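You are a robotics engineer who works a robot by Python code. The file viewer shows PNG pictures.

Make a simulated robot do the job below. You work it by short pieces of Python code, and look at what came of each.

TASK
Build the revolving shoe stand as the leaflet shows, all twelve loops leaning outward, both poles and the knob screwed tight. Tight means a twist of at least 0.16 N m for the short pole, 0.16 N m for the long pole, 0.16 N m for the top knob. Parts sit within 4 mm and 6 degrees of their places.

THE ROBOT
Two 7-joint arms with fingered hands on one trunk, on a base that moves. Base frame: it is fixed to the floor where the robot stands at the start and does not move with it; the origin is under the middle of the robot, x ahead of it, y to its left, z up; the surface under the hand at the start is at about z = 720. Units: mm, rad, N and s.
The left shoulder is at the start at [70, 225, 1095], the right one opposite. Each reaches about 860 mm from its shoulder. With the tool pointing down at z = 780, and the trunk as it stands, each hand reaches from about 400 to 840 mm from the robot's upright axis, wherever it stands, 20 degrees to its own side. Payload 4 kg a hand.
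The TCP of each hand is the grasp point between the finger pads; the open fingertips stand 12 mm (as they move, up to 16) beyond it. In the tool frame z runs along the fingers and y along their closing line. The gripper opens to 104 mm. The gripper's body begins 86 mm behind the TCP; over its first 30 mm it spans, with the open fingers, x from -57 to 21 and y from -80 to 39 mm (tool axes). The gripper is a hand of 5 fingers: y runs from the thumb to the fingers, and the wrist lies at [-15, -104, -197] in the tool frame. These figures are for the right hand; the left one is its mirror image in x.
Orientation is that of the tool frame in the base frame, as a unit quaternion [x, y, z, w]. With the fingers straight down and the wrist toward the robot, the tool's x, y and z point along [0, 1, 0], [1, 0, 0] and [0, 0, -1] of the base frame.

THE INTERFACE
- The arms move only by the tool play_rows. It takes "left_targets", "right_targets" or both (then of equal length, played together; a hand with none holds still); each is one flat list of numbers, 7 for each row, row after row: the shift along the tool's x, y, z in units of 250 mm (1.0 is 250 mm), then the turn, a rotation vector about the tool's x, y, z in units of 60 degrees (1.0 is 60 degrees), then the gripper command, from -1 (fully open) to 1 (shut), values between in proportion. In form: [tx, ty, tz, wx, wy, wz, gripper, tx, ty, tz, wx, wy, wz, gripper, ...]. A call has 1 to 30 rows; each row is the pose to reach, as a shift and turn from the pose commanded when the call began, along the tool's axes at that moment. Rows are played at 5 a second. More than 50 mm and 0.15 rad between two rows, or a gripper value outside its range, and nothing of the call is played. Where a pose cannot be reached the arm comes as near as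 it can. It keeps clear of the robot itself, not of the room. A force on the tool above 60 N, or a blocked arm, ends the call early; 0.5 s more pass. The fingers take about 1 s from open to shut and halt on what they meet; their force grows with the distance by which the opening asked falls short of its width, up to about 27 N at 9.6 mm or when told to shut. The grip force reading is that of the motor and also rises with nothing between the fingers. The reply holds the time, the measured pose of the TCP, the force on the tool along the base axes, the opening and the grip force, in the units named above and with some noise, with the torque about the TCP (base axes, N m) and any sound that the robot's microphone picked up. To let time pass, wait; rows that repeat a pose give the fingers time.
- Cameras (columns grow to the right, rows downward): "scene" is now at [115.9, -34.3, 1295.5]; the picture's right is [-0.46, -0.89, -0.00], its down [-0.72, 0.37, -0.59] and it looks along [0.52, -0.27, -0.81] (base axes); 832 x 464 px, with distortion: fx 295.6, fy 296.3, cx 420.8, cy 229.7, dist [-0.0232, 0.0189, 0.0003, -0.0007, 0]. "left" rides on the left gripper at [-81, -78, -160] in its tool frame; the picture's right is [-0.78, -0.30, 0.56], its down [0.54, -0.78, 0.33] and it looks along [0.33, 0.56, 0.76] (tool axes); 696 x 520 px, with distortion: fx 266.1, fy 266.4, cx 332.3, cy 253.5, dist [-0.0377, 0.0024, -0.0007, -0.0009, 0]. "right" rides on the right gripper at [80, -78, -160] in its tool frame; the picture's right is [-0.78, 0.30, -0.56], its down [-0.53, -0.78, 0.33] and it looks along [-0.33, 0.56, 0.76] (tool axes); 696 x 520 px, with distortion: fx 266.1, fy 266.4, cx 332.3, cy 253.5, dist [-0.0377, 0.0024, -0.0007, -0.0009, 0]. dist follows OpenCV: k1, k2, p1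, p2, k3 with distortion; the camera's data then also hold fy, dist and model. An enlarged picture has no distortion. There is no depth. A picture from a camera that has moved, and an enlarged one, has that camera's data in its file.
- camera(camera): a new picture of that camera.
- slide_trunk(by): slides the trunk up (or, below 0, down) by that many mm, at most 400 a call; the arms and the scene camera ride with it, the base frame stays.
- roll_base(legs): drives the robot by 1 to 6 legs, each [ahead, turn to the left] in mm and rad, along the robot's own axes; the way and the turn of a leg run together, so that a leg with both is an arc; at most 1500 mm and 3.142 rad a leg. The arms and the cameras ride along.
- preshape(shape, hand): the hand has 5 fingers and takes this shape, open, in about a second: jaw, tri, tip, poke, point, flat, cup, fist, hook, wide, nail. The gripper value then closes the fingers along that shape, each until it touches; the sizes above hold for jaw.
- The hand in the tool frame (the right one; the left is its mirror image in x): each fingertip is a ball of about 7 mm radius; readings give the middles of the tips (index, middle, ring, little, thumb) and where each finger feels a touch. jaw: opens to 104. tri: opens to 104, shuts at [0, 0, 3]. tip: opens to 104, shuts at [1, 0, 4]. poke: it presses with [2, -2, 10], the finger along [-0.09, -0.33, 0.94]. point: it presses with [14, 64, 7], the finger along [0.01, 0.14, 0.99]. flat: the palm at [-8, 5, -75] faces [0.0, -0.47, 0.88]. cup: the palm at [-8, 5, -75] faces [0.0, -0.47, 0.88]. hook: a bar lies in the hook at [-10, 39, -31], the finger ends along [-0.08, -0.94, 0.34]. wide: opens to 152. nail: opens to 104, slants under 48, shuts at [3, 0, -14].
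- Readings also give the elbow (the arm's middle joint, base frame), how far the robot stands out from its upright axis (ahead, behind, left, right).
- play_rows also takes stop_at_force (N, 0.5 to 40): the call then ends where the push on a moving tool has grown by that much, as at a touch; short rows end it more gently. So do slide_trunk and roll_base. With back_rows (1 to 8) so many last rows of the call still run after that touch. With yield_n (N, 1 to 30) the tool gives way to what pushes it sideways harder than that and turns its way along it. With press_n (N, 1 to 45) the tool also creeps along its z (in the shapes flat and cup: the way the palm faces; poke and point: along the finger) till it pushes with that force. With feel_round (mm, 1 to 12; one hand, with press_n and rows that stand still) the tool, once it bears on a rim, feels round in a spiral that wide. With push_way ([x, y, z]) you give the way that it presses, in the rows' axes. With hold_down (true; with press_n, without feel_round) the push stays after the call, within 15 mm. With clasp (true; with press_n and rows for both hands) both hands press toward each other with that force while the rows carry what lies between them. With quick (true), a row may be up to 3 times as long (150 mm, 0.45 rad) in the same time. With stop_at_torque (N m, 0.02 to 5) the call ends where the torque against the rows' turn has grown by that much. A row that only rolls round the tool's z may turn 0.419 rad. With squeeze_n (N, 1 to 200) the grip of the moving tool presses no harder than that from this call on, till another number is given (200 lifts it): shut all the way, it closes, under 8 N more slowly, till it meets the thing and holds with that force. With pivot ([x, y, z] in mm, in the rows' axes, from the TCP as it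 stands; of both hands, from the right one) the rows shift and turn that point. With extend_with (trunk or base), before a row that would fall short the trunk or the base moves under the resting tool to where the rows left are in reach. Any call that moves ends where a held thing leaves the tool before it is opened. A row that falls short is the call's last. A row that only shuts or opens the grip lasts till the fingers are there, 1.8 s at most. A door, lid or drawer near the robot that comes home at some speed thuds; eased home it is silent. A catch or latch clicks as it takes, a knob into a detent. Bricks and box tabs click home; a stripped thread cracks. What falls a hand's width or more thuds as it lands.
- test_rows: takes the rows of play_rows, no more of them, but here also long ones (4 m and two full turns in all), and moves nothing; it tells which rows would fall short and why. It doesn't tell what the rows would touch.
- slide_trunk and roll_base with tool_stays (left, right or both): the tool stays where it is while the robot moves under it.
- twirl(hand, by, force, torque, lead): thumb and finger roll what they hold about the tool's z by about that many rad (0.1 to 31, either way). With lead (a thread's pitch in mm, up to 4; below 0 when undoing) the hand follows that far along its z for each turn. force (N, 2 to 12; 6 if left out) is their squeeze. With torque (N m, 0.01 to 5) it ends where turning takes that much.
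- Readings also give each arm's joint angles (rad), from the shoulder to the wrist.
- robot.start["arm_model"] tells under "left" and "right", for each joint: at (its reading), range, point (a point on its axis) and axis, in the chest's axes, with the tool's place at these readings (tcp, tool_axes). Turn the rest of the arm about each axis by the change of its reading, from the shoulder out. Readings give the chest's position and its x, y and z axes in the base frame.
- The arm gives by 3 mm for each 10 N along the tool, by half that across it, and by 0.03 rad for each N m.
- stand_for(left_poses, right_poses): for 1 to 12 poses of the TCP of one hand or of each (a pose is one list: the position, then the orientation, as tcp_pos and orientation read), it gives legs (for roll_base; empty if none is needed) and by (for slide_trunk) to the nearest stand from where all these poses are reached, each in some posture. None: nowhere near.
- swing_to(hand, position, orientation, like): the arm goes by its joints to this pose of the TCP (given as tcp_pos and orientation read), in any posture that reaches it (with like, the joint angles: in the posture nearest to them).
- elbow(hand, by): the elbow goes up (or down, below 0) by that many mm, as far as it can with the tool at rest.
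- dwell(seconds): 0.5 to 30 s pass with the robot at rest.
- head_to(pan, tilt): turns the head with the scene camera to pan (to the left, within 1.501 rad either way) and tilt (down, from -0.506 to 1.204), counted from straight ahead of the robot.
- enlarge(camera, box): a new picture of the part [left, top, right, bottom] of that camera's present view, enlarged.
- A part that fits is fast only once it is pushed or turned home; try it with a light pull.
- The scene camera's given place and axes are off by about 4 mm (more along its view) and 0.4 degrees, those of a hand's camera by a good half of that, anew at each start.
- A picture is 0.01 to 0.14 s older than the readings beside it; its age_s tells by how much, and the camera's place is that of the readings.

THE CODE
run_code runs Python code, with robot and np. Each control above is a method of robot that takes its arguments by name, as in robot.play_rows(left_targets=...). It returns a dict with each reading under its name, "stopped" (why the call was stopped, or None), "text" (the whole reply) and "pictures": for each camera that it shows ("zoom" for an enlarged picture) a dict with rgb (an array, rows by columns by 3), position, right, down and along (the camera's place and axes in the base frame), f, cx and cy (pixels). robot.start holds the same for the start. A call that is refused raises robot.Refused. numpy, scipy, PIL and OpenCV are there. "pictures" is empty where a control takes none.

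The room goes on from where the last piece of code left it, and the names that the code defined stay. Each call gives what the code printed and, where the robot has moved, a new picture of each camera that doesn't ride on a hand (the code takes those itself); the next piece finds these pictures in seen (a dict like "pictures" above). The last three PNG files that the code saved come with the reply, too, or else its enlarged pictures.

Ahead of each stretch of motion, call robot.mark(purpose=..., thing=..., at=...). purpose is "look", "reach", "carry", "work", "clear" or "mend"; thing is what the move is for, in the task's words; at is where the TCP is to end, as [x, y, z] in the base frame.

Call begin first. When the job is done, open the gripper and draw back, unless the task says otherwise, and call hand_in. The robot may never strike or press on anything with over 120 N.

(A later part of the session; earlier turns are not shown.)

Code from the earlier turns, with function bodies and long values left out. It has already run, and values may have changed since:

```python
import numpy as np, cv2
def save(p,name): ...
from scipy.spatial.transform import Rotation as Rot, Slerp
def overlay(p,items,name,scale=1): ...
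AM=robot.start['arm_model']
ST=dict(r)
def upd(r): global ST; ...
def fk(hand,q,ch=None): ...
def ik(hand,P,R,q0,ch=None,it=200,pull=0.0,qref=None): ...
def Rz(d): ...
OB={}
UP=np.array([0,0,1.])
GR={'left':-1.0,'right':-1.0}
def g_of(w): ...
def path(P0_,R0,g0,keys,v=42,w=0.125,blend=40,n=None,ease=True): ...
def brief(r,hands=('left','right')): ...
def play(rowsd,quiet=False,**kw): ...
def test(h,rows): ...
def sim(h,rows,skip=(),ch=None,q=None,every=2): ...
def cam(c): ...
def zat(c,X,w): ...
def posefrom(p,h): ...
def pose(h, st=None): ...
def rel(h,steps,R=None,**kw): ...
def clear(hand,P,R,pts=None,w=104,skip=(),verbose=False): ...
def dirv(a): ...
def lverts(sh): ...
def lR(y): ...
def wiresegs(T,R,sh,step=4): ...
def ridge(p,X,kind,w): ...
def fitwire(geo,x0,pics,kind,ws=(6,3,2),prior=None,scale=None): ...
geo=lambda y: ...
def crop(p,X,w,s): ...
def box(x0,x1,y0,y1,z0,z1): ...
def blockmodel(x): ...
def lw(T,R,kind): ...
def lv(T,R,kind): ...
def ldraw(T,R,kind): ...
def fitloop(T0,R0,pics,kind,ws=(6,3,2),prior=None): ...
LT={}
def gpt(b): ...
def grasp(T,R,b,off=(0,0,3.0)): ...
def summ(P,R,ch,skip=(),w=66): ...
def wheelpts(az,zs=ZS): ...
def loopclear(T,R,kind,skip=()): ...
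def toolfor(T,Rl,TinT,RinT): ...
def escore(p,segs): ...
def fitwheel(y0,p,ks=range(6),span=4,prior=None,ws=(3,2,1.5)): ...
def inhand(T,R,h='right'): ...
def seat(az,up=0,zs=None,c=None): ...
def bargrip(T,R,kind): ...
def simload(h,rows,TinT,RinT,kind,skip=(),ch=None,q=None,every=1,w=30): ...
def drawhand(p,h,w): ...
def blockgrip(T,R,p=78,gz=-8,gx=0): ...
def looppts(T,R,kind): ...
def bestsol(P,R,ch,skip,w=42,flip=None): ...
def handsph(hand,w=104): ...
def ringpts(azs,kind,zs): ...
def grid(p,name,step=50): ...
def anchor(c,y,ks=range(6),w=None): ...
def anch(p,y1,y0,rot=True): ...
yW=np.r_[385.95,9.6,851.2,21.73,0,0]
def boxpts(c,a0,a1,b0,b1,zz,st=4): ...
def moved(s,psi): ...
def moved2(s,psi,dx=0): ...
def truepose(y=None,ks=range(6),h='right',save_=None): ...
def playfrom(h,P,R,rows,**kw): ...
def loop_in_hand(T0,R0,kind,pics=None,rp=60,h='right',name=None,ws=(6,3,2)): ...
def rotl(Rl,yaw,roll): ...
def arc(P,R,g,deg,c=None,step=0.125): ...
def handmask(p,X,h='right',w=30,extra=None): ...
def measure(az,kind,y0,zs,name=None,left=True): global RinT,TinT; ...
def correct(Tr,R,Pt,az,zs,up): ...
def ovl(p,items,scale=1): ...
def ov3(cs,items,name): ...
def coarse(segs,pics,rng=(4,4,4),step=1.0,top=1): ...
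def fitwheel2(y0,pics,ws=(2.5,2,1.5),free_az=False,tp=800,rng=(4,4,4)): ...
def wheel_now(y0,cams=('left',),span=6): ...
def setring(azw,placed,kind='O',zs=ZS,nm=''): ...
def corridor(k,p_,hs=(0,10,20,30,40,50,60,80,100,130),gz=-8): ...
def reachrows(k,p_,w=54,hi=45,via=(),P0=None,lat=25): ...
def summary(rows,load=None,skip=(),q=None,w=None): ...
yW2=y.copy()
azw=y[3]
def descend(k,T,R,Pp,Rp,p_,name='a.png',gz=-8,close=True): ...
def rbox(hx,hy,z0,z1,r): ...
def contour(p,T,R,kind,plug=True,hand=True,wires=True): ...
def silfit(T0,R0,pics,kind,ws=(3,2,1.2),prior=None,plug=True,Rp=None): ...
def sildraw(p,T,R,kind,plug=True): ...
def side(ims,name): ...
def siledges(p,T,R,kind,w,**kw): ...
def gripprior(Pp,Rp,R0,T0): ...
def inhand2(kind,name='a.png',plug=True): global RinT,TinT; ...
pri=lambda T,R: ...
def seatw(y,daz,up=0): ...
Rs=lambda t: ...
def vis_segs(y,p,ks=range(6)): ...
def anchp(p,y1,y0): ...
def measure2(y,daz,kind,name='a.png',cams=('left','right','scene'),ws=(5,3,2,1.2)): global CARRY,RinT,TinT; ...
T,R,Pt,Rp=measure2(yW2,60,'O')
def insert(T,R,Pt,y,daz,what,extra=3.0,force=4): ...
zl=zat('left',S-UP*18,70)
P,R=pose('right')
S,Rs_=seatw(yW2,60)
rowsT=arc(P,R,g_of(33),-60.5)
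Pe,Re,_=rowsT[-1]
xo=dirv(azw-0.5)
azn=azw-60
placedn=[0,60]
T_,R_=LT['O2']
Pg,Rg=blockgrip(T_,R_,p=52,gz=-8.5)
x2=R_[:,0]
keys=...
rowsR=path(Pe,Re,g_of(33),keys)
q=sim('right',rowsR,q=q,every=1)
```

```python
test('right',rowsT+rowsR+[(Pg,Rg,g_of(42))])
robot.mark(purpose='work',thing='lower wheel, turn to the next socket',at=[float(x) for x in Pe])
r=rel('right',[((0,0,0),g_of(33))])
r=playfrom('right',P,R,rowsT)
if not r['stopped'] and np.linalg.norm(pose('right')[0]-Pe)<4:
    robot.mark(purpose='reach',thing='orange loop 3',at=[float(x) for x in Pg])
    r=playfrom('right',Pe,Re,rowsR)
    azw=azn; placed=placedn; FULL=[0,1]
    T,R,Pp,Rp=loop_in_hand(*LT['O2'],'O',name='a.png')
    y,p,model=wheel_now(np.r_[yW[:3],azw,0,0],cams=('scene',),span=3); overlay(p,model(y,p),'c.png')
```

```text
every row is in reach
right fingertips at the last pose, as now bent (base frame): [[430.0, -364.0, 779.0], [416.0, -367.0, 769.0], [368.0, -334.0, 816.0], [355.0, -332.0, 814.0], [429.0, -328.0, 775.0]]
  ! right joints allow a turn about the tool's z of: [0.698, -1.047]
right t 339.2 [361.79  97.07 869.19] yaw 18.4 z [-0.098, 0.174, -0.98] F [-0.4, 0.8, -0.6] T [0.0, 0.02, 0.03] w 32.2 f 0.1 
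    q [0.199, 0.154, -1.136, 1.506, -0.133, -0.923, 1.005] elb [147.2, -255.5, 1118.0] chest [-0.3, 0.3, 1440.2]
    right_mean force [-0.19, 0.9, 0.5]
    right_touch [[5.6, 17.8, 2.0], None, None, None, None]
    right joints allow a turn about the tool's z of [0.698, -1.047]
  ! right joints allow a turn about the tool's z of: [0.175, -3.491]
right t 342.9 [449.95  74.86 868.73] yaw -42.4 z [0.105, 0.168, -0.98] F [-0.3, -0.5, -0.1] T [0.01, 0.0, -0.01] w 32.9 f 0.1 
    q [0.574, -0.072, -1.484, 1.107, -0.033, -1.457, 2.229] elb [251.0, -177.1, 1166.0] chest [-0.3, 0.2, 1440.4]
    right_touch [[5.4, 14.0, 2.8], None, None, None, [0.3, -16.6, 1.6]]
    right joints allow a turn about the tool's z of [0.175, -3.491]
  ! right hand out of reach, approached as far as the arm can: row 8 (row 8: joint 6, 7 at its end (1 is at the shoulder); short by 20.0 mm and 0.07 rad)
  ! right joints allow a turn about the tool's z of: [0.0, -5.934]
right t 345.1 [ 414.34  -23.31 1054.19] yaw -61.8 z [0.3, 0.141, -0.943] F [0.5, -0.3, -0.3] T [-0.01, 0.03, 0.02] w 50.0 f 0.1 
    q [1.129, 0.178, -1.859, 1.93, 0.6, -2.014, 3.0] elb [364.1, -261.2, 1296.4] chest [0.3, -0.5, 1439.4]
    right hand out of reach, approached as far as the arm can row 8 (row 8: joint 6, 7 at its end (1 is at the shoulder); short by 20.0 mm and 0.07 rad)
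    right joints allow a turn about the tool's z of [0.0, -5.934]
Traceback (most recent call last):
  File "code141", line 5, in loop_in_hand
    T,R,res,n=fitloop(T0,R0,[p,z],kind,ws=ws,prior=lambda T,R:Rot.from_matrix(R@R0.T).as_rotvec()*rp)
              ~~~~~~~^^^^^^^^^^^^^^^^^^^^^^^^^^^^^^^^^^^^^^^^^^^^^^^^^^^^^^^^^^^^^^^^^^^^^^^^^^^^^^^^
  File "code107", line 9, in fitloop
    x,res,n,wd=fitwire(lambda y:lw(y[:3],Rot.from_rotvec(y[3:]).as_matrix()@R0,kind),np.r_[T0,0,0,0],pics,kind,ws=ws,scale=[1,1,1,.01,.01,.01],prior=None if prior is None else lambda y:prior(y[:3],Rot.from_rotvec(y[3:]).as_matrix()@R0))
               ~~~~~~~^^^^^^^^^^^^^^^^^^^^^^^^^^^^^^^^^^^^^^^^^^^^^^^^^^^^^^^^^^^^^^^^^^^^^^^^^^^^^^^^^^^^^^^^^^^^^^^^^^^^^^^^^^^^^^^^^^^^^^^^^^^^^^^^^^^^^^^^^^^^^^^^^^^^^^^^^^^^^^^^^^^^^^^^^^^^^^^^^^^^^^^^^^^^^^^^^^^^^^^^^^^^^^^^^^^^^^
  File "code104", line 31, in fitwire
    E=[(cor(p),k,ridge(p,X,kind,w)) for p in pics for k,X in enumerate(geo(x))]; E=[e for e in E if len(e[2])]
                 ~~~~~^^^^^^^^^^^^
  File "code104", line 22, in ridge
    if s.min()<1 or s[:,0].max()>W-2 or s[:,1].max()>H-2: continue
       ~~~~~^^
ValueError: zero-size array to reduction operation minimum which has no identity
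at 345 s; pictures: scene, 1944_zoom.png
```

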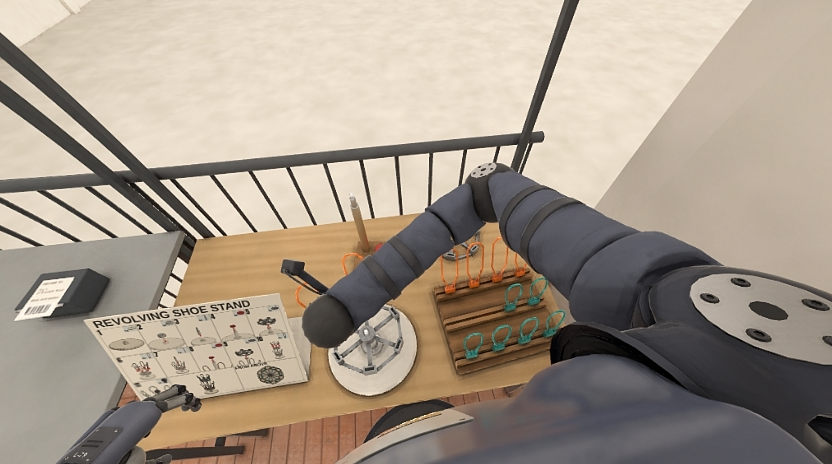

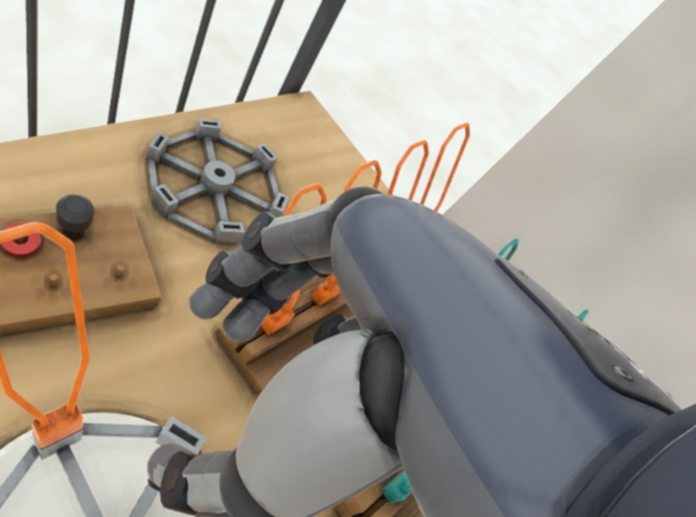

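```python
azw=azn; placed=placedn; FULL=[0,1]
def swingsim(q1,q0=None,w=50,n=16,load=None,verbose=True):
    q0=np.array(ST['right_joint angles'] if q0 is None else q0); wc=(999,); wl=(999,)
    for t in np.linspace(0,1,n):
        p,Rc,pts,ax=fk('right',q0*(1-t)+q1*t); c=clear('right',p,Rc,pts,w)[0]; wc=min(wc,c+(round(t,2),))
        if load: wl=min(wl,loopclear(p+Rc@load[0],Rc@load[1],load[2])[0]+(round(t,2),))
        if verbose: print(round(t,2),p.round(),Rc[:,2].round(2),pts[3].round(),c)
    return wc,wl
K=Pg+UP*190-x2*25+R_[:,1]*20
qK=ik('right',K,Rg,[-0.27,0.21,-0.28,1.93,-0.73,-1.47,2.29])[0]; print(qK)
print(swingsim(qK,n=11))
y,p,model=wheel_now(np.r_[yW[:3],azw,0,0],cams=('left',),span=3); overlay(p,model(y,p),'c.png')
```

```text
[-0.29  0.23 -0.24  1.96 -0.7  -1.47  2.28]
0.0 [ 414.  -23. 1055.] [ 0.3   0.14 -0.94] [ 368. -261. 1294.] (71, 'ring', 'finger')
0.1 [ 407.   21. 1055.] [ 0.27  0.31 -0.91] [ 346. -262. 1257.] (79, 'ring', 'finger')
0.2 [ 411.   49. 1061.] [ 0.27  0.44 -0.85] [ 319. -264. 1223.] (82, 'ring', 'thumb')
0.3 [ 424.   60. 1067.] [ 0.31  0.53 -0.79] [ 289. -266. 1192.] (69, 'ring', 'finger')
0.4 [ 442.   51. 1069.] [ 0.37  0.57 -0.73] [ 254. -269. 1167.] (64, 'ring', 'finger')
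0.5 [ 462.   24. 1063.] [ 0.44  0.56 -0.7 ] [ 216. -273. 1145.] (36, 'ring', 'finger')
0.6 [ 477.  -22. 1049.] [ 0.52  0.5  -0.69] [ 176. -277. 1130.] (16, 'ring', 'finger')
0.7 [ 482.  -84. 1028.] [ 0.58  0.4  -0.7 ] [ 133. -281. 1119.] (28, 'ring', 'thumb')
0.8 [ 473. -157. 1004.] [ 0.62  0.26 -0.74] [  90. -286. 1115.] (74, 'ring', 'thumb')
0.9 [ 447. -239.  982.] [ 0.61  0.1  -0.78] [  46. -291. 1117.] (51, 'O1', 'finger')
1.0 [ 405. -325.  968.] [ 0.57 -0.09 -0.82] [   2. -297. 1125.] (69, 'O2', 'finger')
((16, 'ring', 'finger', np.float64(0.6)), (999,))
left [387.94   9.27 853.   -12.53] tilt [2.13 0.56] 0.24 0.99
at 345 s; pictures: c.png
```

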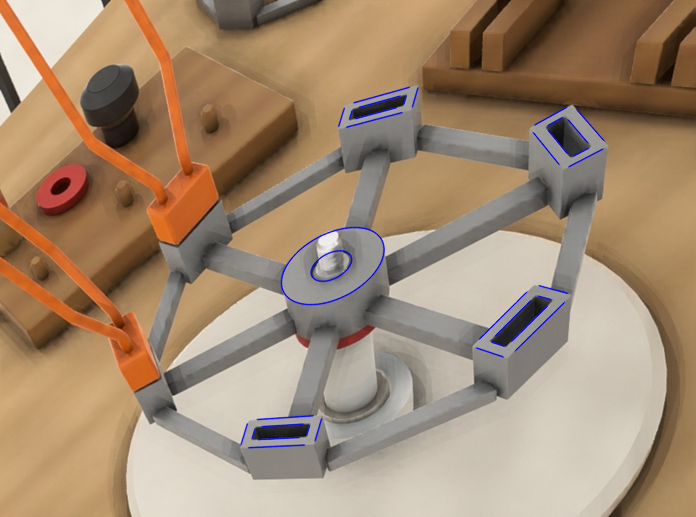

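```python
AM['right']['range']=[list(x) for x in AM['right']['range']]; AM['right']['range'][1][0]=-0.09   # the trunk keeps the upper arm out
azw=y[3]; setring(azw,placed)
def ort(az,p): return blockgrip(np.zeros(3),Rz(az),p=p)[1]
P,R=pose('right')
keys=[(np.array([402,-170,1015.]),ort(22,60),g_of(50),70),(Pg+UP*185-x2*25+R_[:,1]*30,Rg,g_of(50),70),(Pg+UP*90-x2*24,Rg,g_of(50),20),(Pg+UP*40-x2*22,Rg,g_of(48))]
rowsR=path(P,R,GR['right'],keys)
q=sim('right',rowsR,every=1); test('right',rowsR+[(Pg,Rg,g_of(42))])
```

```text
0 [ 413.  -37. 1051.] e6 [ 1.11  0.24 -1.85  1.96  0.54 -1.98  2.97] [ 362. -282. 1289.] [(74, 'ring', 'finger'), (169, 'stud', 'thumb')]
1 [ 411.  -63. 1043.] e6 [ 1.05  0.34 -1.85  2.02  0.44 -1.98  2.97] [ 347. -312. 1277.] [(83, 'ring', 'finger'), (166, 'stud', 'thumb')]
2 [ 408. -103. 1033.] e2 [ 0.96  0.46 -1.83  2.09  0.28 -1.98  2.97] [ 321. -352. 1262.] [(105, 'ring', 'thumb'), (167, 'O1', 'finger')]
3 [ 405. -142. 1022.] e0 [ 0.88  0.58 -1.8   2.12  0.15 -1.95  2.97] [ 292. -387. 1253.] [(120, 'ring', 'thumb'), (138, 'O1', 'finger')]
4 [ 404. -179. 1011.] e0 [ 0.77  0.69 -1.73  2.13  0.05 -1.91  2.97] [ 260. -416. 1245.] [(113, 'O1', 'finger'), (140, 'ring', 'thumb')]
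5 [ 403. -213.  999.] e0 [ 0.64  0.75 -1.61  2.1  -0.03 -1.88  2.97] [ 227. -434. 1235.] [(94, 'O1', 'finger'), (125, 'O2', 'finger')]
6 [ 404. -246.  988.] e0 [ 0.5   0.79 -1.44  2.06 -0.09 -1.87  2.97] [ 196. -443. 1224.] [(84, 'O1', 'finger'), (100, 'O2', 'finger')]
7 [ 405. -279.  976.] e0 [ 0.36  0.8  -1.27  2.01 -0.13 -1.84  2.97] [ 167. -446. 1212.] [(78, 'O2', 'finger'), (81, 'O1', 'finger')]
8 [ 406. -306.  958.] e0 [ 0.24  0.78 -1.12  1.93 -0.18 -1.79  2.97] [ 142. -443. 1201.] [(64, 'O2', 'finger'), (71, 'O1', 'thumb')]
9 [ 405. -326.  928.] e0 [ 0.15  0.75 -1.02  1.82 -0.23 -1.7   2.97] [ 123. -435. 1190.] [(54, 'O2', 'finger'), (57, 'O1', 'thumb')]
10 [ 404. -338.  888.] e0 [ 0.08  0.69 -0.96  1.68 -0.29 -1.57  2.97] [ 108. -422. 1177.] [(39, 'O2', 'finger'), (42, 'T5', 'finger')]
11 [ 403. -345.  854.] e0 [ 0.04  0.62 -0.9   1.54 -0.36 -1.47  2.97] [  99. -404. 1163.] [(18, 'T5', 'finger'), (28, 'O2', 'finger')]
12 [ 404. -345.  830.] e0 [ 0.03  0.56 -0.86  1.44 -0.41 -1.39  2.97] [  96. -387. 1152.] [(14, 'T5', 'finger'), (20, 'O2', 'finger')]
13 [ 405. -345.  818.] e0 [ 0.02  0.53 -0.84  1.38 -0.44 -1.35  2.97] [  94. -377. 1147.] [(14, 'T5', 'finger'), (17, 'O2', 'finger')]
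every row is in reach
right fingertips at the last pose, as now bent (base frame): [[427.0, -383.0, 783.0], [412.0, -380.0, 773.0], [372.0, -334.0, 813.0], [360.0, -331.0, 811.0], [430.0, -317.0, 779.0]]
at 345 s; pictures: scene
```

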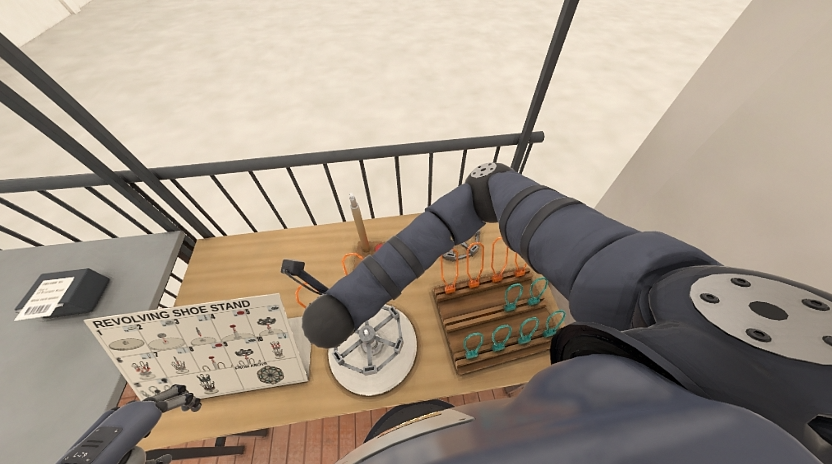

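```python
rows1=path(P,R,GR['right'],[(np.array([402,-130,1030.]),ort(30,62),g_of(50))])
q=sim('right',rows1,every=1)
K=Pg+UP*150-x2*26+R_[:,1]*6
qK=ik('right',K,Rg,[-0.27,0.21,-0.28,1.93,-0.73,-1.47,2.29])[0]
wc,_=swingsim(qK,q0=q,n=11)
```

```text
0 [ 412.  -42. 1050.] e5 [ 1.1   0.27 -1.86  1.99  0.52 -1.98  2.97] [ 360. -289. 1288.] [(75, 'ring', 'finger'), (168, 'stud', 'thumb')]
1 [ 408.  -81. 1041.] e0 [ 1.03  0.4  -1.87  2.09  0.35 -1.97  2.97] [ 339. -332. 1275.] [(92, 'ring', 'finger'), (169, 'stud', 'thumb')]
2 [ 404. -114. 1034.] e0 [ 1.01  0.52 -1.91  2.15  0.23 -1.91  2.97] [ 321. -370. 1275.] [(115, 'ring', 'thumb'), (162, 'O1', 'finger')]
3 [ 402. -130. 1030.] e0 [ 0.99  0.59 -1.93  2.18  0.16 -1.88  2.97] [ 309. -388. 1277.] [(122, 'ring', 'thumb'), (150, 'O1', 'finger')]
0.0 [ 402. -130. 1030.] [ 0.41  0.23 -0.88] [ 309. -388. 1277.] (122, 'ring', 'thumb')
0.1 [ 413.  -88. 1034.] [ 0.43  0.34 -0.84] [ 293. -378. 1247.] (90, 'ring', 'finger')
0.2 [ 427.  -59. 1042.] [ 0.46  0.42 -0.78] [ 273. -368. 1219.] (64, 'ring', 'finger')
0.3 [ 444.  -44. 1049.] [ 0.5   0.47 -0.73] [ 248. -358. 1193.] (49, 'ring', 'finger')
0.4 [ 462.  -46. 1051.] [ 0.55  0.48 -0.69] [ 220. -349. 1171.] (42, 'ring', 'finger')
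0.5 [ 478.  -64. 1047.] [ 0.6   0.45 -0.66] [ 188. -340. 1152.] (43, 'ring', 'thumb')
0.6 [ 489.  -97. 1035.] [ 0.64  0.39 -0.66] [ 154. -332. 1138.] (37, 'ring', 'thumb')
0.7 [ 491. -144. 1014.] [ 0.67  0.3  -0.68] [ 117. -324. 1127.] (62, 'ring', 'thumb')
0.8 [ 478. -201.  987.] [ 0.67  0.18 -0.72] [  79. -316. 1122.] (46, 'O1', 'finger')
0.9 [ 449. -267.  957.] [ 0.64  0.05 -0.77] [  39. -309. 1122.] (33, 'O1', 'finger')
1.0 [ 402. -338.  928.] [ 0.57 -0.09 -0.82] [  -1. -302. 1127.] (55, 'O2', 'finger')
at 345 s; pictures: none, as the robot has not moved
```

```python
robot.mark(purpose='reach',thing='orange loop 3',at=[float(x) for x in Pg])
r=playfrom('right',P,R,rowsR)
if np.linalg.norm(pose('right')[0]-rowsR[-1][0])<8:
    T,R,Pp,Rp=loop_in_hand(*LT['O2'],'O',name='a.png')
    y,p,model=wheel_now(np.r_[yW[:3],azw,0,0],cams=('scene',),span=2); overlay(p,model(y,p),'c.png'); yW2=y.copy()
```

```text
! right joints allow a turn about the tool's z of: [2.269, -4.014]
right t 348.4 [ 398.71 -347.23  820.33] yaw -99.2 z [0.568, -0.097, -0.817] F [-0.2, -0.3, -0.5] T [0.04, 0.0, 0.01] w 48.6 f 0.1 
    q [0.051, 0.567, -0.92, 1.396, -0.396, -1.388, 3.021] elb [101.3, -387.4, 1156.0] chest [-0.2, -0.3, 1439.7]
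    right joints allow a turn about the tool's z of [2.269, -4.014]
fit 0.05 120 dT [-0.57 -1.62  0.13] dR [0.01 1.06 0.27] 
tips in loop [[-22.6, -32.8, 37.6], [-36.7, -33.3, 25.6], [-30.0, 30.3, 32.7]]
scene [387.01   9.81 851.2  -12.47] tilt [2.1  0.71] 0.23 0.98
at 348 s; pictures: scene, a.png, c.png
```

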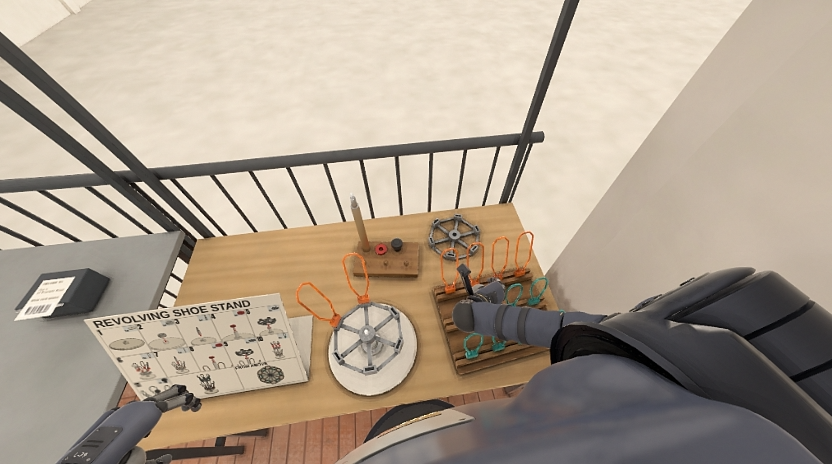

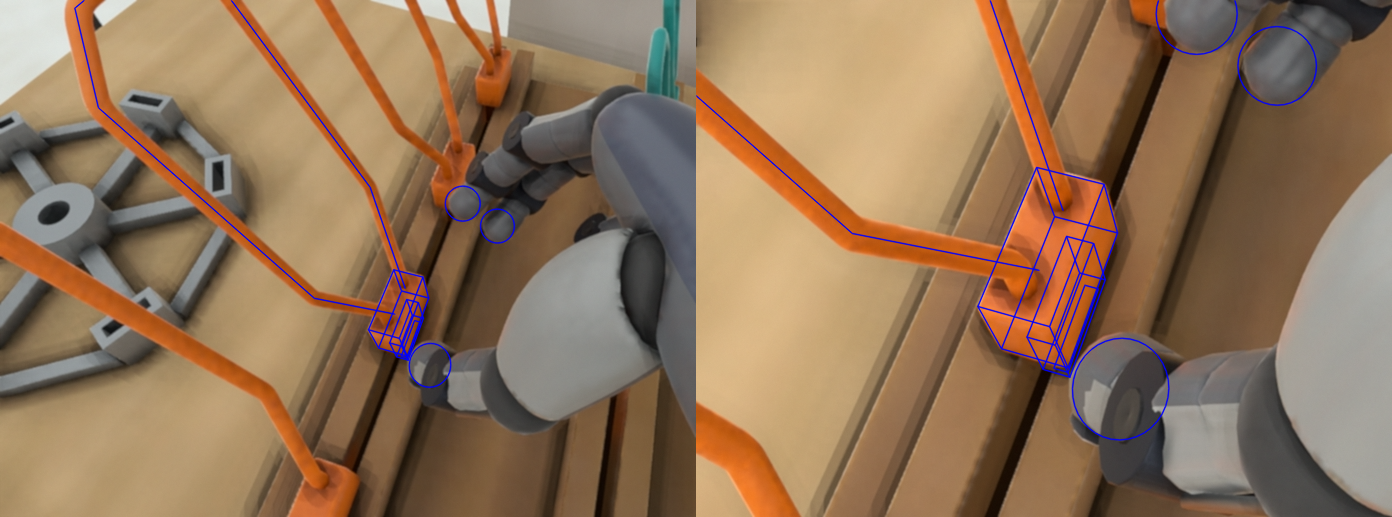

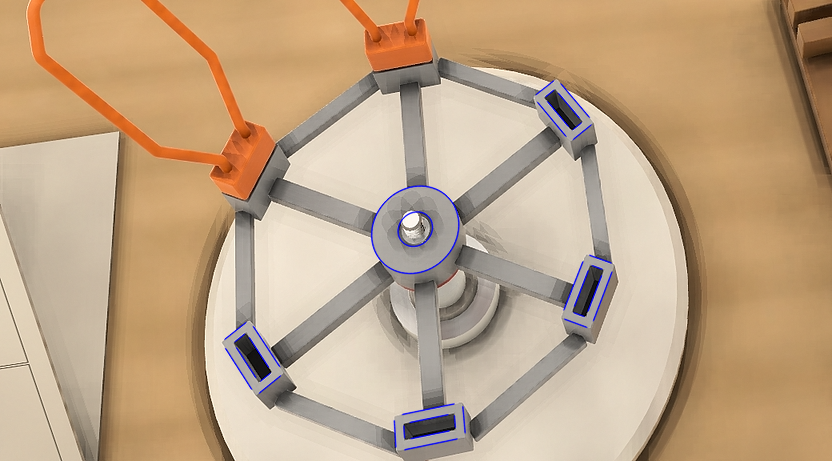

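```python
r=upd(robot.elbow(hand='right',by=-35)); brief(r,['right'])
T,R,Pp,Rp=loop_in_hand(T,R,'O')
def descend2(k,T,R,Pp,Rp,gz=-8.5,gx=0,name='a.png'):
    R0=LT[k][1]; d=T+R@np.array([gx,0,gz])-Rp[:,2]*3.4-Pp; xo=R0[:,0]; H=-d[2]; dl=d+UP*H; dx=dl@xo; dy=dl-xo*dx; print('d',d.round(1))
    st=[(dy+xo*(dx-off)-UP*(H-h),g_of(w)) for h,off,w in((H-6,dx*0.75,50),(H*0.6,dx*0.4,50),(H*0.35,dx*0.15,46),(H*0.12,dx*0.03,42),(0,0,40))]
    r=rel('right',st,stop_at_force=4)
    if r['stopped']: return None
    P2,R2=posefrom(cam('right'),'right')
    return loop_in_hand(P2+(T-Pp-d),R,k[0],name=name)
o=descend2('O2',T,R,Pp,Rp)
```

```text
right t 349.8 [ 399.7  -345.22  820.34] yaw -99.0 z [0.564, -0.093, -0.82] F [0.1, -0.3, 0.4] T [-0.03, 0.0, -0.01] w 48.6 f 0.0 
    q [-0.194, 0.248, -0.319, 1.396, -0.764, -1.157, 2.653] elb [30.5, -299.4, 1120.0] chest [0.4, 1.9, 1439.9]
fit 0.04 121 dT [ 1.05  0.81 -0.  ] dR [ 0.08 -0.01  0.06] 
tips in loop [[-22.2, -31.6, 37.4], [-36.3, -32.2, 25.4], [-29.7, 31.4, 32.5]]
d [ 26.4  -3.5 -42.1]
  ! right joints allow a turn about the tool's z of: [3.665, -4.014]
right t 352.3 [ 426.3  -349.86  781.19] yaw -99.1 z [0.567, -0.096, -0.818] F [0.5, 0.4, 0.1] T [-0.02, -0.02, 0.0] w 39.7 f 0.1 
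    q [-0.058, 0.204, -0.332, 1.124, -0.813, -1.051, 2.747] elb [75.5, -283.3, 1113.8] chest [0.1, 0.5, 1439.9]
    right joints allow a turn about the tool's z of [3.665, -4.014]
fit 0.03 111 dT [-1.31  0.11 -3.43] dR [ 0.01  0.12 -0.  ] 
tips in loop [[7.8, -27.0, -0.2], [-6.0, -26.3, -11.2], [1.4, 27.3, -4.4]]
at 352 s; pictures: scene, a.png
```

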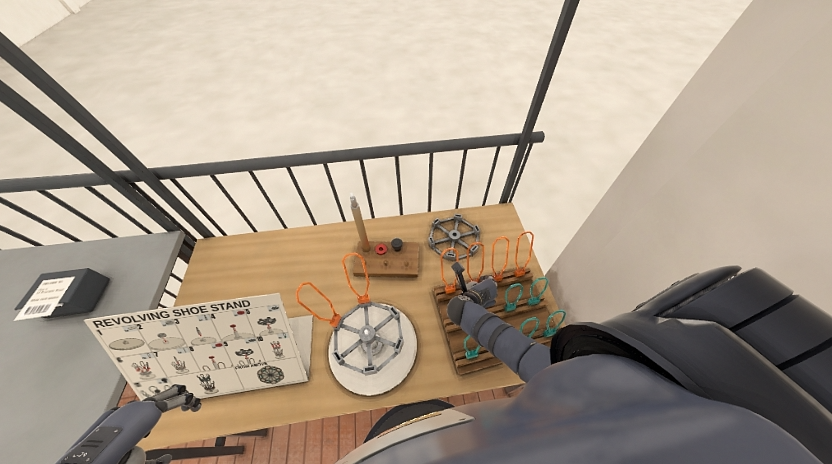

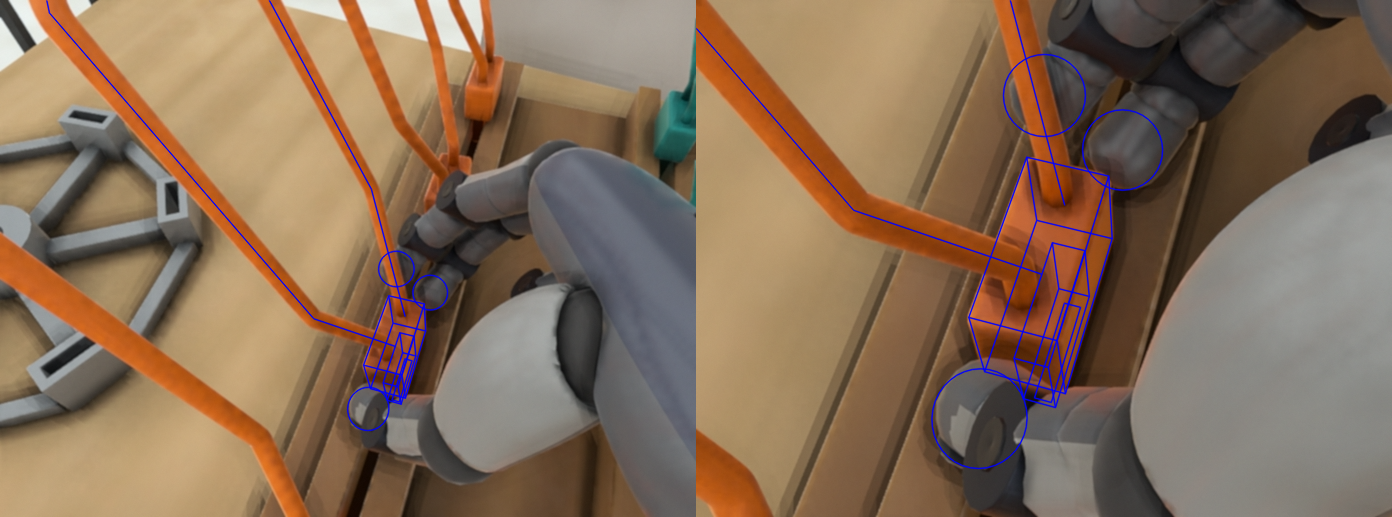

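```python
T,R,Pp,Rp=o
d=R@np.array([-1.2,0,-3.8])
r=rel('right',[(d,g_of(38)),(d,g_of(38)),(d,1)],squeeze_n=10)
P2,R2=posefrom(cam('right'),'right')
T,R,Pp,Rp=loop_in_hand(P2+(T-Pp-d),R,'O',name='a.png'); TinT,RinT=Rp.T@(T-Pp),Rp.T@R; print(ST['right_fingertips'])
OB.pop('O2',None); azw=yW2[3]; setring(azw,placed)
P,R_=pose('right'); Pi,Ri=toolfor(*seatw(yW2,120,34),TinT,RinT)
sl=Slerp([0,1],Rot.from_matrix([R_,Ri])); Rs=lambda t:sl(t).as_matrix()
keys=[(P+UP*35,R_,1,12),(P+UP*85-R[:,0]*32+R[:,1]*5,R_,1,30),(P+UP*150-R[:,0]*65+R[:,1]*60,Rs(0.08),1,50),(np.array([345,-120,945.]),Rs(0.5),1,70),(Pi+np.array([0,-18,32]),Ri,1,30),(Pi,Ri,1)]
rowsB=path(P,R_,1,keys,v=42,w=0.125)
q=simload('right',rowsB,TinT,RinT,'O',skip=['railF'],w=28); test('right',rowsB)
```

```text
! right joints allow a turn about the tool's z of: [3.665, -4.014]
right t 353.8 [ 426.12 -351.81  778.76] yaw -99.1 z [0.57, -0.095, -0.816] F [0.7, -0.7, 4.1] T [-0.07, 0.02, 0.0] w 28.9 f 9.8 
    q [-0.054, 0.202, -0.332, 1.108, -0.82, -1.042, 2.763] elb [72.7, -285.0, 1116.5] chest [-0.2, 0.6, 1439.9]
    right_mean force [-0.33, -0.78, 2.97]
    right_touch [[8.4, 13.7, 4.1], [-11.4, 17.3, 10.9], None, None, [0.1, -17.1, 2.9]]
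    right joints allow a turn about the tool's z of [3.665, -4.014]
fit 0.04 110 dT [-0.39  0.51 -0.95] dR [-0.01  0.19  0.07] 
tips in loop [[7.6, -20.6, -2.2], [-7.8, -20.9, -13.1], [0.5, 23.0, -7.9]]
[[9.2, 20.2, 3.8], [-9.6, 20.6, 2.4], [-25.2, -6.9, -55.8], [-36.8, -8.1, -61.6], [0.0, -23.4, 3.5]]
0 [ 426. -352.  792.] e0 [-0.08  0.22 -0.32  1.19 -0.79 -1.07  2.72] [  66. -288. 1116.] (12, 'T5', 'body') ((24, 'O3'), 754)
1 [ 423. -351.  819.] e0 [-0.13  0.24 -0.31  1.33 -0.76 -1.13  2.64] [  50. -295. 1118.] (14, 'T5', 'body') ((28, 'O3'), 780)
2 [ 403. -343.  854.] e0 [-0.23  0.26 -0.3   1.54 -0.74 -1.22  2.57] [  19. -303. 1124.] (19, 'T5', 'finger') ((47, 'O1'), 815)
3 [ 388. -325.  886.] e0 [-0.31  0.27 -0.31  1.71 -0.73 -1.28  2.5 ] [  -4. -308. 1130.] (48, 'T5', 'finger') ((60, 'O1'), 847)
4 [ 378. -299.  914.] e0 [-0.36  0.29 -0.35  1.85 -0.74 -1.32  2.43] [ -22. -312. 1136.] (67, 'T2', 'finger') ((78, 'O1'), 875)
5 [ 370. -274.  931.] e0 [-0.4   0.31 -0.4   1.94 -0.75 -1.31  2.38] [ -33. -318. 1141.] (75, 'T2', 'finger') ((91, 'O1'), 892)
6 [ 366. -250.  936.] e0 [-0.42  0.34 -0.44  1.98 -0.76 -1.27  2.35] [ -39. -327. 1147.] (79, 'T1', 'finger') ((89, 'T1'), 897)
7 [ 362. -226.  937.] e0 [-0.44  0.38 -0.49  2.   -0.75 -1.21  2.31] [ -41. -337. 1151.] (78, 'T1', 'finger') ((86, 'T1'), 899)
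8 [ 358. -203.  939.] e0 [-0.44  0.41 -0.54  2.02 -0.75 -1.15  2.28] [ -41. -347. 1155.] (78, 'T1', 'finger') ((89, 'T1'), 900)
9 [ 355. -180.  941.] e0 [-0.43  0.44 -0.58  2.03 -0.73 -1.1   2.23] [ -38. -357. 1159.] (79, 'T1', 'finger') ((96, 'T1'), 902)
10 [ 351. -156.  942.] e0 [-0.42  0.48 -0.63  2.04 -0.71 -1.04  2.18] [ -33. -366. 1161.] (83, 'T1', 'finger') ((90, 'stud'), 904)
11 [ 348. -133.  944.] e0 [-0.39  0.51 -0.68  2.04 -0.68 -0.98  2.13] [ -24. -373. 1162.] (91, 'T1', 'finger') ((73, 'stud'), 905)
12 [ 347. -109.  944.] e0 [-0.35  0.53 -0.73  2.04 -0.63 -0.93  2.06] [ -11. -379. 1161.] (84, 'stud', 'thumb') ((59, 'stud'), 905)
13 [348. -85. 943.] e0 [-0.29  0.55 -0.78  2.02 -0.57 -0.87  1.99] [   5. -384. 1159.] (80, 'stud', 'thumb') ((51, 'stud'), 904)
14 [350. -62. 942.] e0 [-0.22  0.56 -0.84  2.   -0.49 -0.82  1.91] [  25. -387. 1157.] (76, 'stud', 'finger') ((49, 'stud'), 903)
15 [352. -38. 941.] e0 [-0.13  0.57 -0.9   1.97 -0.4  -0.77  1.83] [  48. -388. 1154.] (76, 'stud', 'finger') ((52, 'stud'), 902)
16 [354. -14. 940.] e0 [-0.04  0.57 -0.98  1.93 -0.3  -0.72  1.74] [  75. -387. 1153.] (59, 'stud', 'finger') ((41, 'stud'), 901)
17 [357.  10. 939.] e0 [ 0.07  0.56 -1.06  1.89 -0.19 -0.67  1.66] [ 103. -385. 1153.] (49, 'stud', 'finger') ((33, 'stud'), 900)
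18 [359.  34. 937.] e0 [ 0.18  0.55 -1.15  1.83 -0.06 -0.61  1.57] [ 135. -379. 1155.] (51, 'stud', 'finger') ((38, 'stud'), 899)
19 [361.  57. 936.] e0 [ 0.31  0.52 -1.25  1.77  0.07 -0.56  1.48] [ 169. -371. 1161.] (56, 'ring', 'finger') ((50, 'stud'), 898)
20 [362.  77. 931.] e0 [ 0.4   0.49 -1.34  1.69  0.17 -0.5   1.41] [ 195. -359. 1165.] (43, 'ring', 'finger') ((38, 'stud'), 892)
21 [363.  89. 914.] e0 [ 0.4   0.44 -1.35  1.61  0.16 -0.46  1.4 ] [ 197. -344. 1158.] (31, 'ring', 'finger') ((19, 'stud'), 875)
22 [363.  95. 903.] e0 [ 0.39  0.41 -1.35  1.56  0.14 -0.44  1.4 ] [ 196. -335. 1154.] (26, 'ring', 'finger') ((9, 'stud'), 865)
every row is in reach
right fingertips at the last pose, as now bent (base frame): [[381.0, 112.0, 904.0], [386.0, 99.0, 893.0], [375.0, 43.0, 929.0], [377.0, 30.0, 926.0], [342.0, 92.0, 900.0]]
at 354 s; pictures: scene, a.png
```

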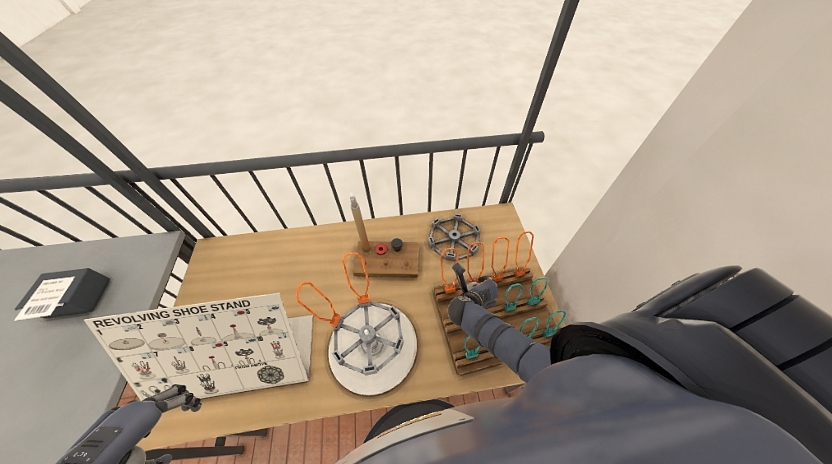

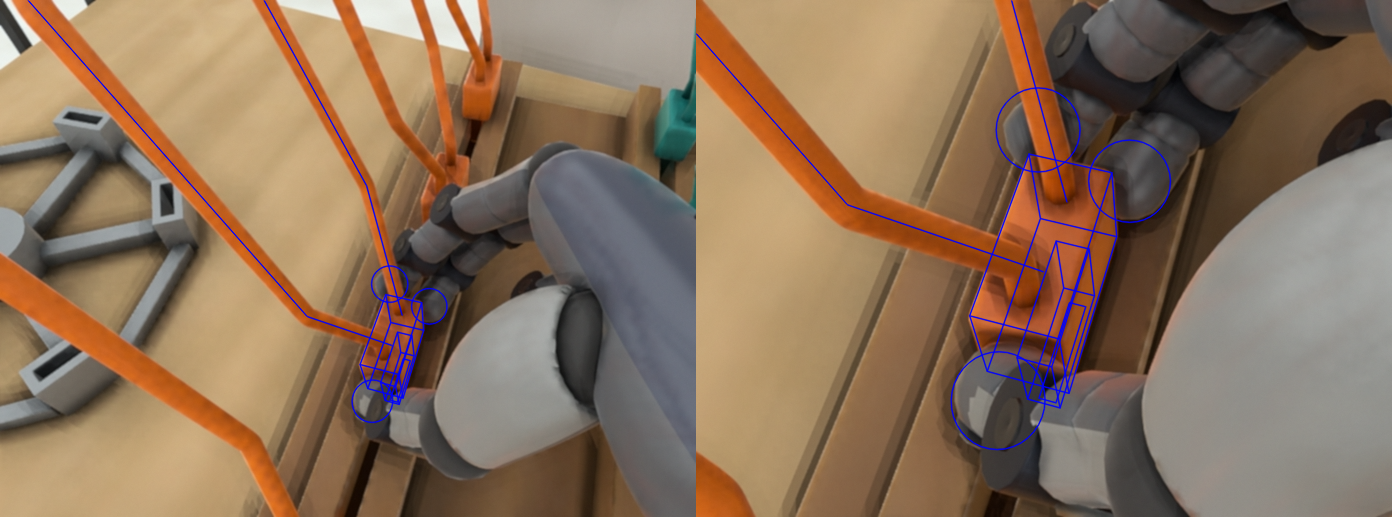

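```python
robot.mark(purpose='carry',thing='orange loop 3',at=[float(x) for x in Pi-UP*34])
r=play({'right':rowsB}); print(ST['right_fingertips'])
if not r['stopped']: T,R,Pt,Rp=measure2(yW2,120,'O')
```

```text
! right joints allow a turn about the tool's z of: [1.745, -5.585]
right t 358.9 [364.34  98.26 901.39] yaw 17.0 z [-0.214, 0.597, -0.773] F [0.2, 0.0, -0.9] T [0.01, -0.02, 0.0] w 26.0 f 7.1 
    q [0.389, 0.396, -1.347, 1.553, 0.143, -0.445, 1.405] elb [194.7, -332.6, 1151.3] chest [0.2, 0.7, 1439.8]
    right_touch [[7.8, 14.1, 4.0], [-8.0, 15.2, 4.1], None, None, [-0.2, -17.0, 3.2]]
    right joints allow a turn about the tool's z of [1.745, -5.585]
[[8.3, 19.5, 3.9], [-9.0, 20.1, 3.9], [-25.9, -4.8, -64.8], [-36.8, -4.2, -70.4], [0.2, -22.1, 3.3]]
left [ 1.1  -1.17  1.48 -0.12] [-0.   -0.09] 0.24 0.98 | right [ 0.8  -0.86  0.61 -0.14] [0. 0.] 0.31 0.92 | scene [-0.2  -0.19  1.33 -0.04] [-0.   -0.01] 0.25 1.0 | 
loop dT [ 0.95 -0.39 -0.32] dR [-0.05  0.81  1.12] 0.13 [211, 111, 85, 168, 183] [ 0.05  0.08  0.02 -0.17  0.05]
TIP (radial,tangential,up) [ 3.67 -2.36  9.09] rot [0.07 0.94 0.96]
at 359 s; pictures: scene, a.png, b.png
```

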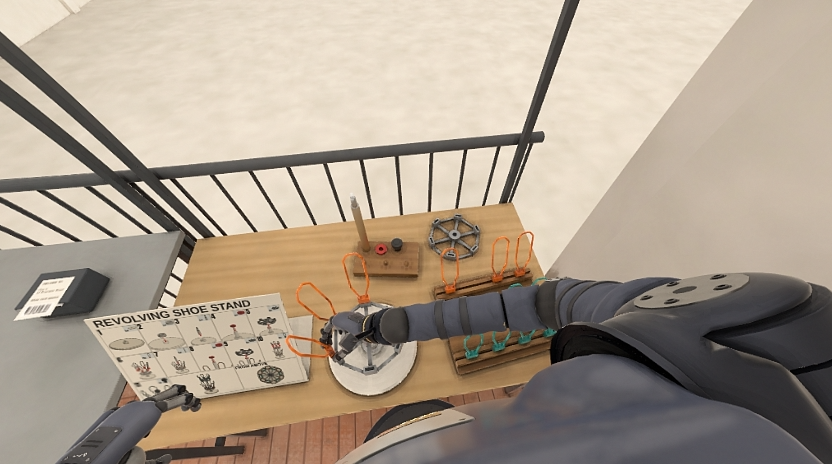

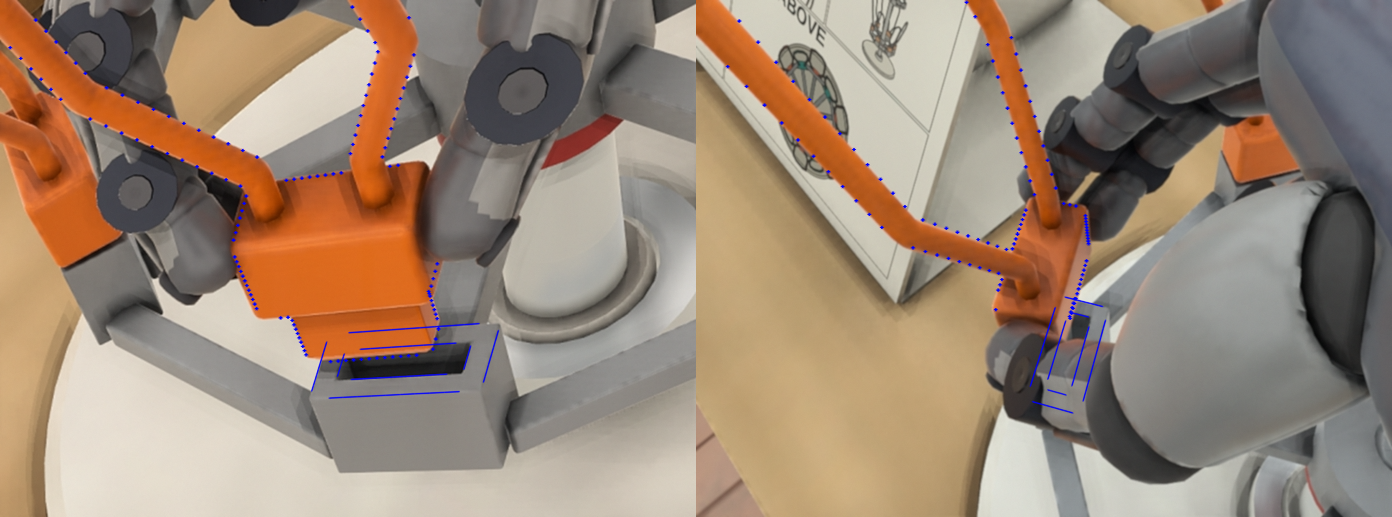

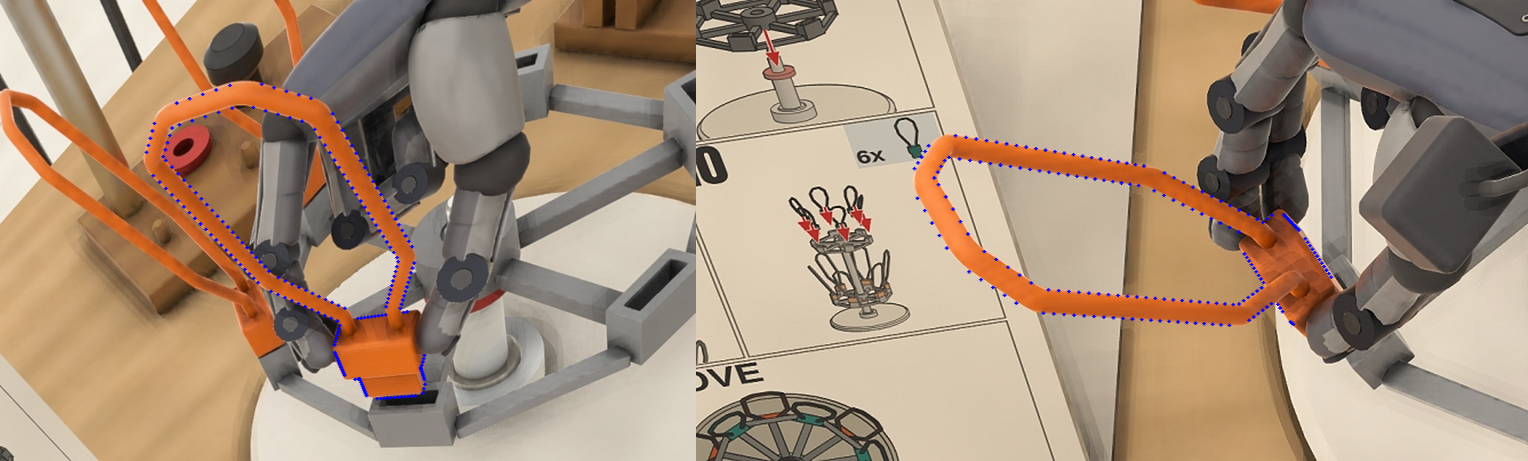

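```python
r=insert(T,R,Pt,yW2,120,'orange loop 3 into its socket',extra=5)
S,_=seatw(yW2,120); zl=zat('left',S-UP*18,70); save(zl,'a.png')
```

```text
! right joints allow a turn about the tool's z of: [1.745, -1.92]
right t 361.2 [360.82  93.61 868.09] yaw 16.3 z [-0.211, 0.616, -0.759] F [-0.7, 1.1, 2.9] T [0.01, -0.05, 0.01] w 26.1 f 9.9 
    q [0.339, 0.363, -1.323, 1.422, 0.113, -0.321, 1.398] elb [182.6, -321.0, 1144.3] chest [-0.4, 0.7, 1439.8]
    right_touch [[8.5, 14.4, 4.1], [-8.1, 13.8, 4.2], None, None, [0.4, -17.1, 2.5]]
    right joints allow a turn about the tool's z of [1.745, -1.92]
at 361 s; pictures: scene, a.png
```

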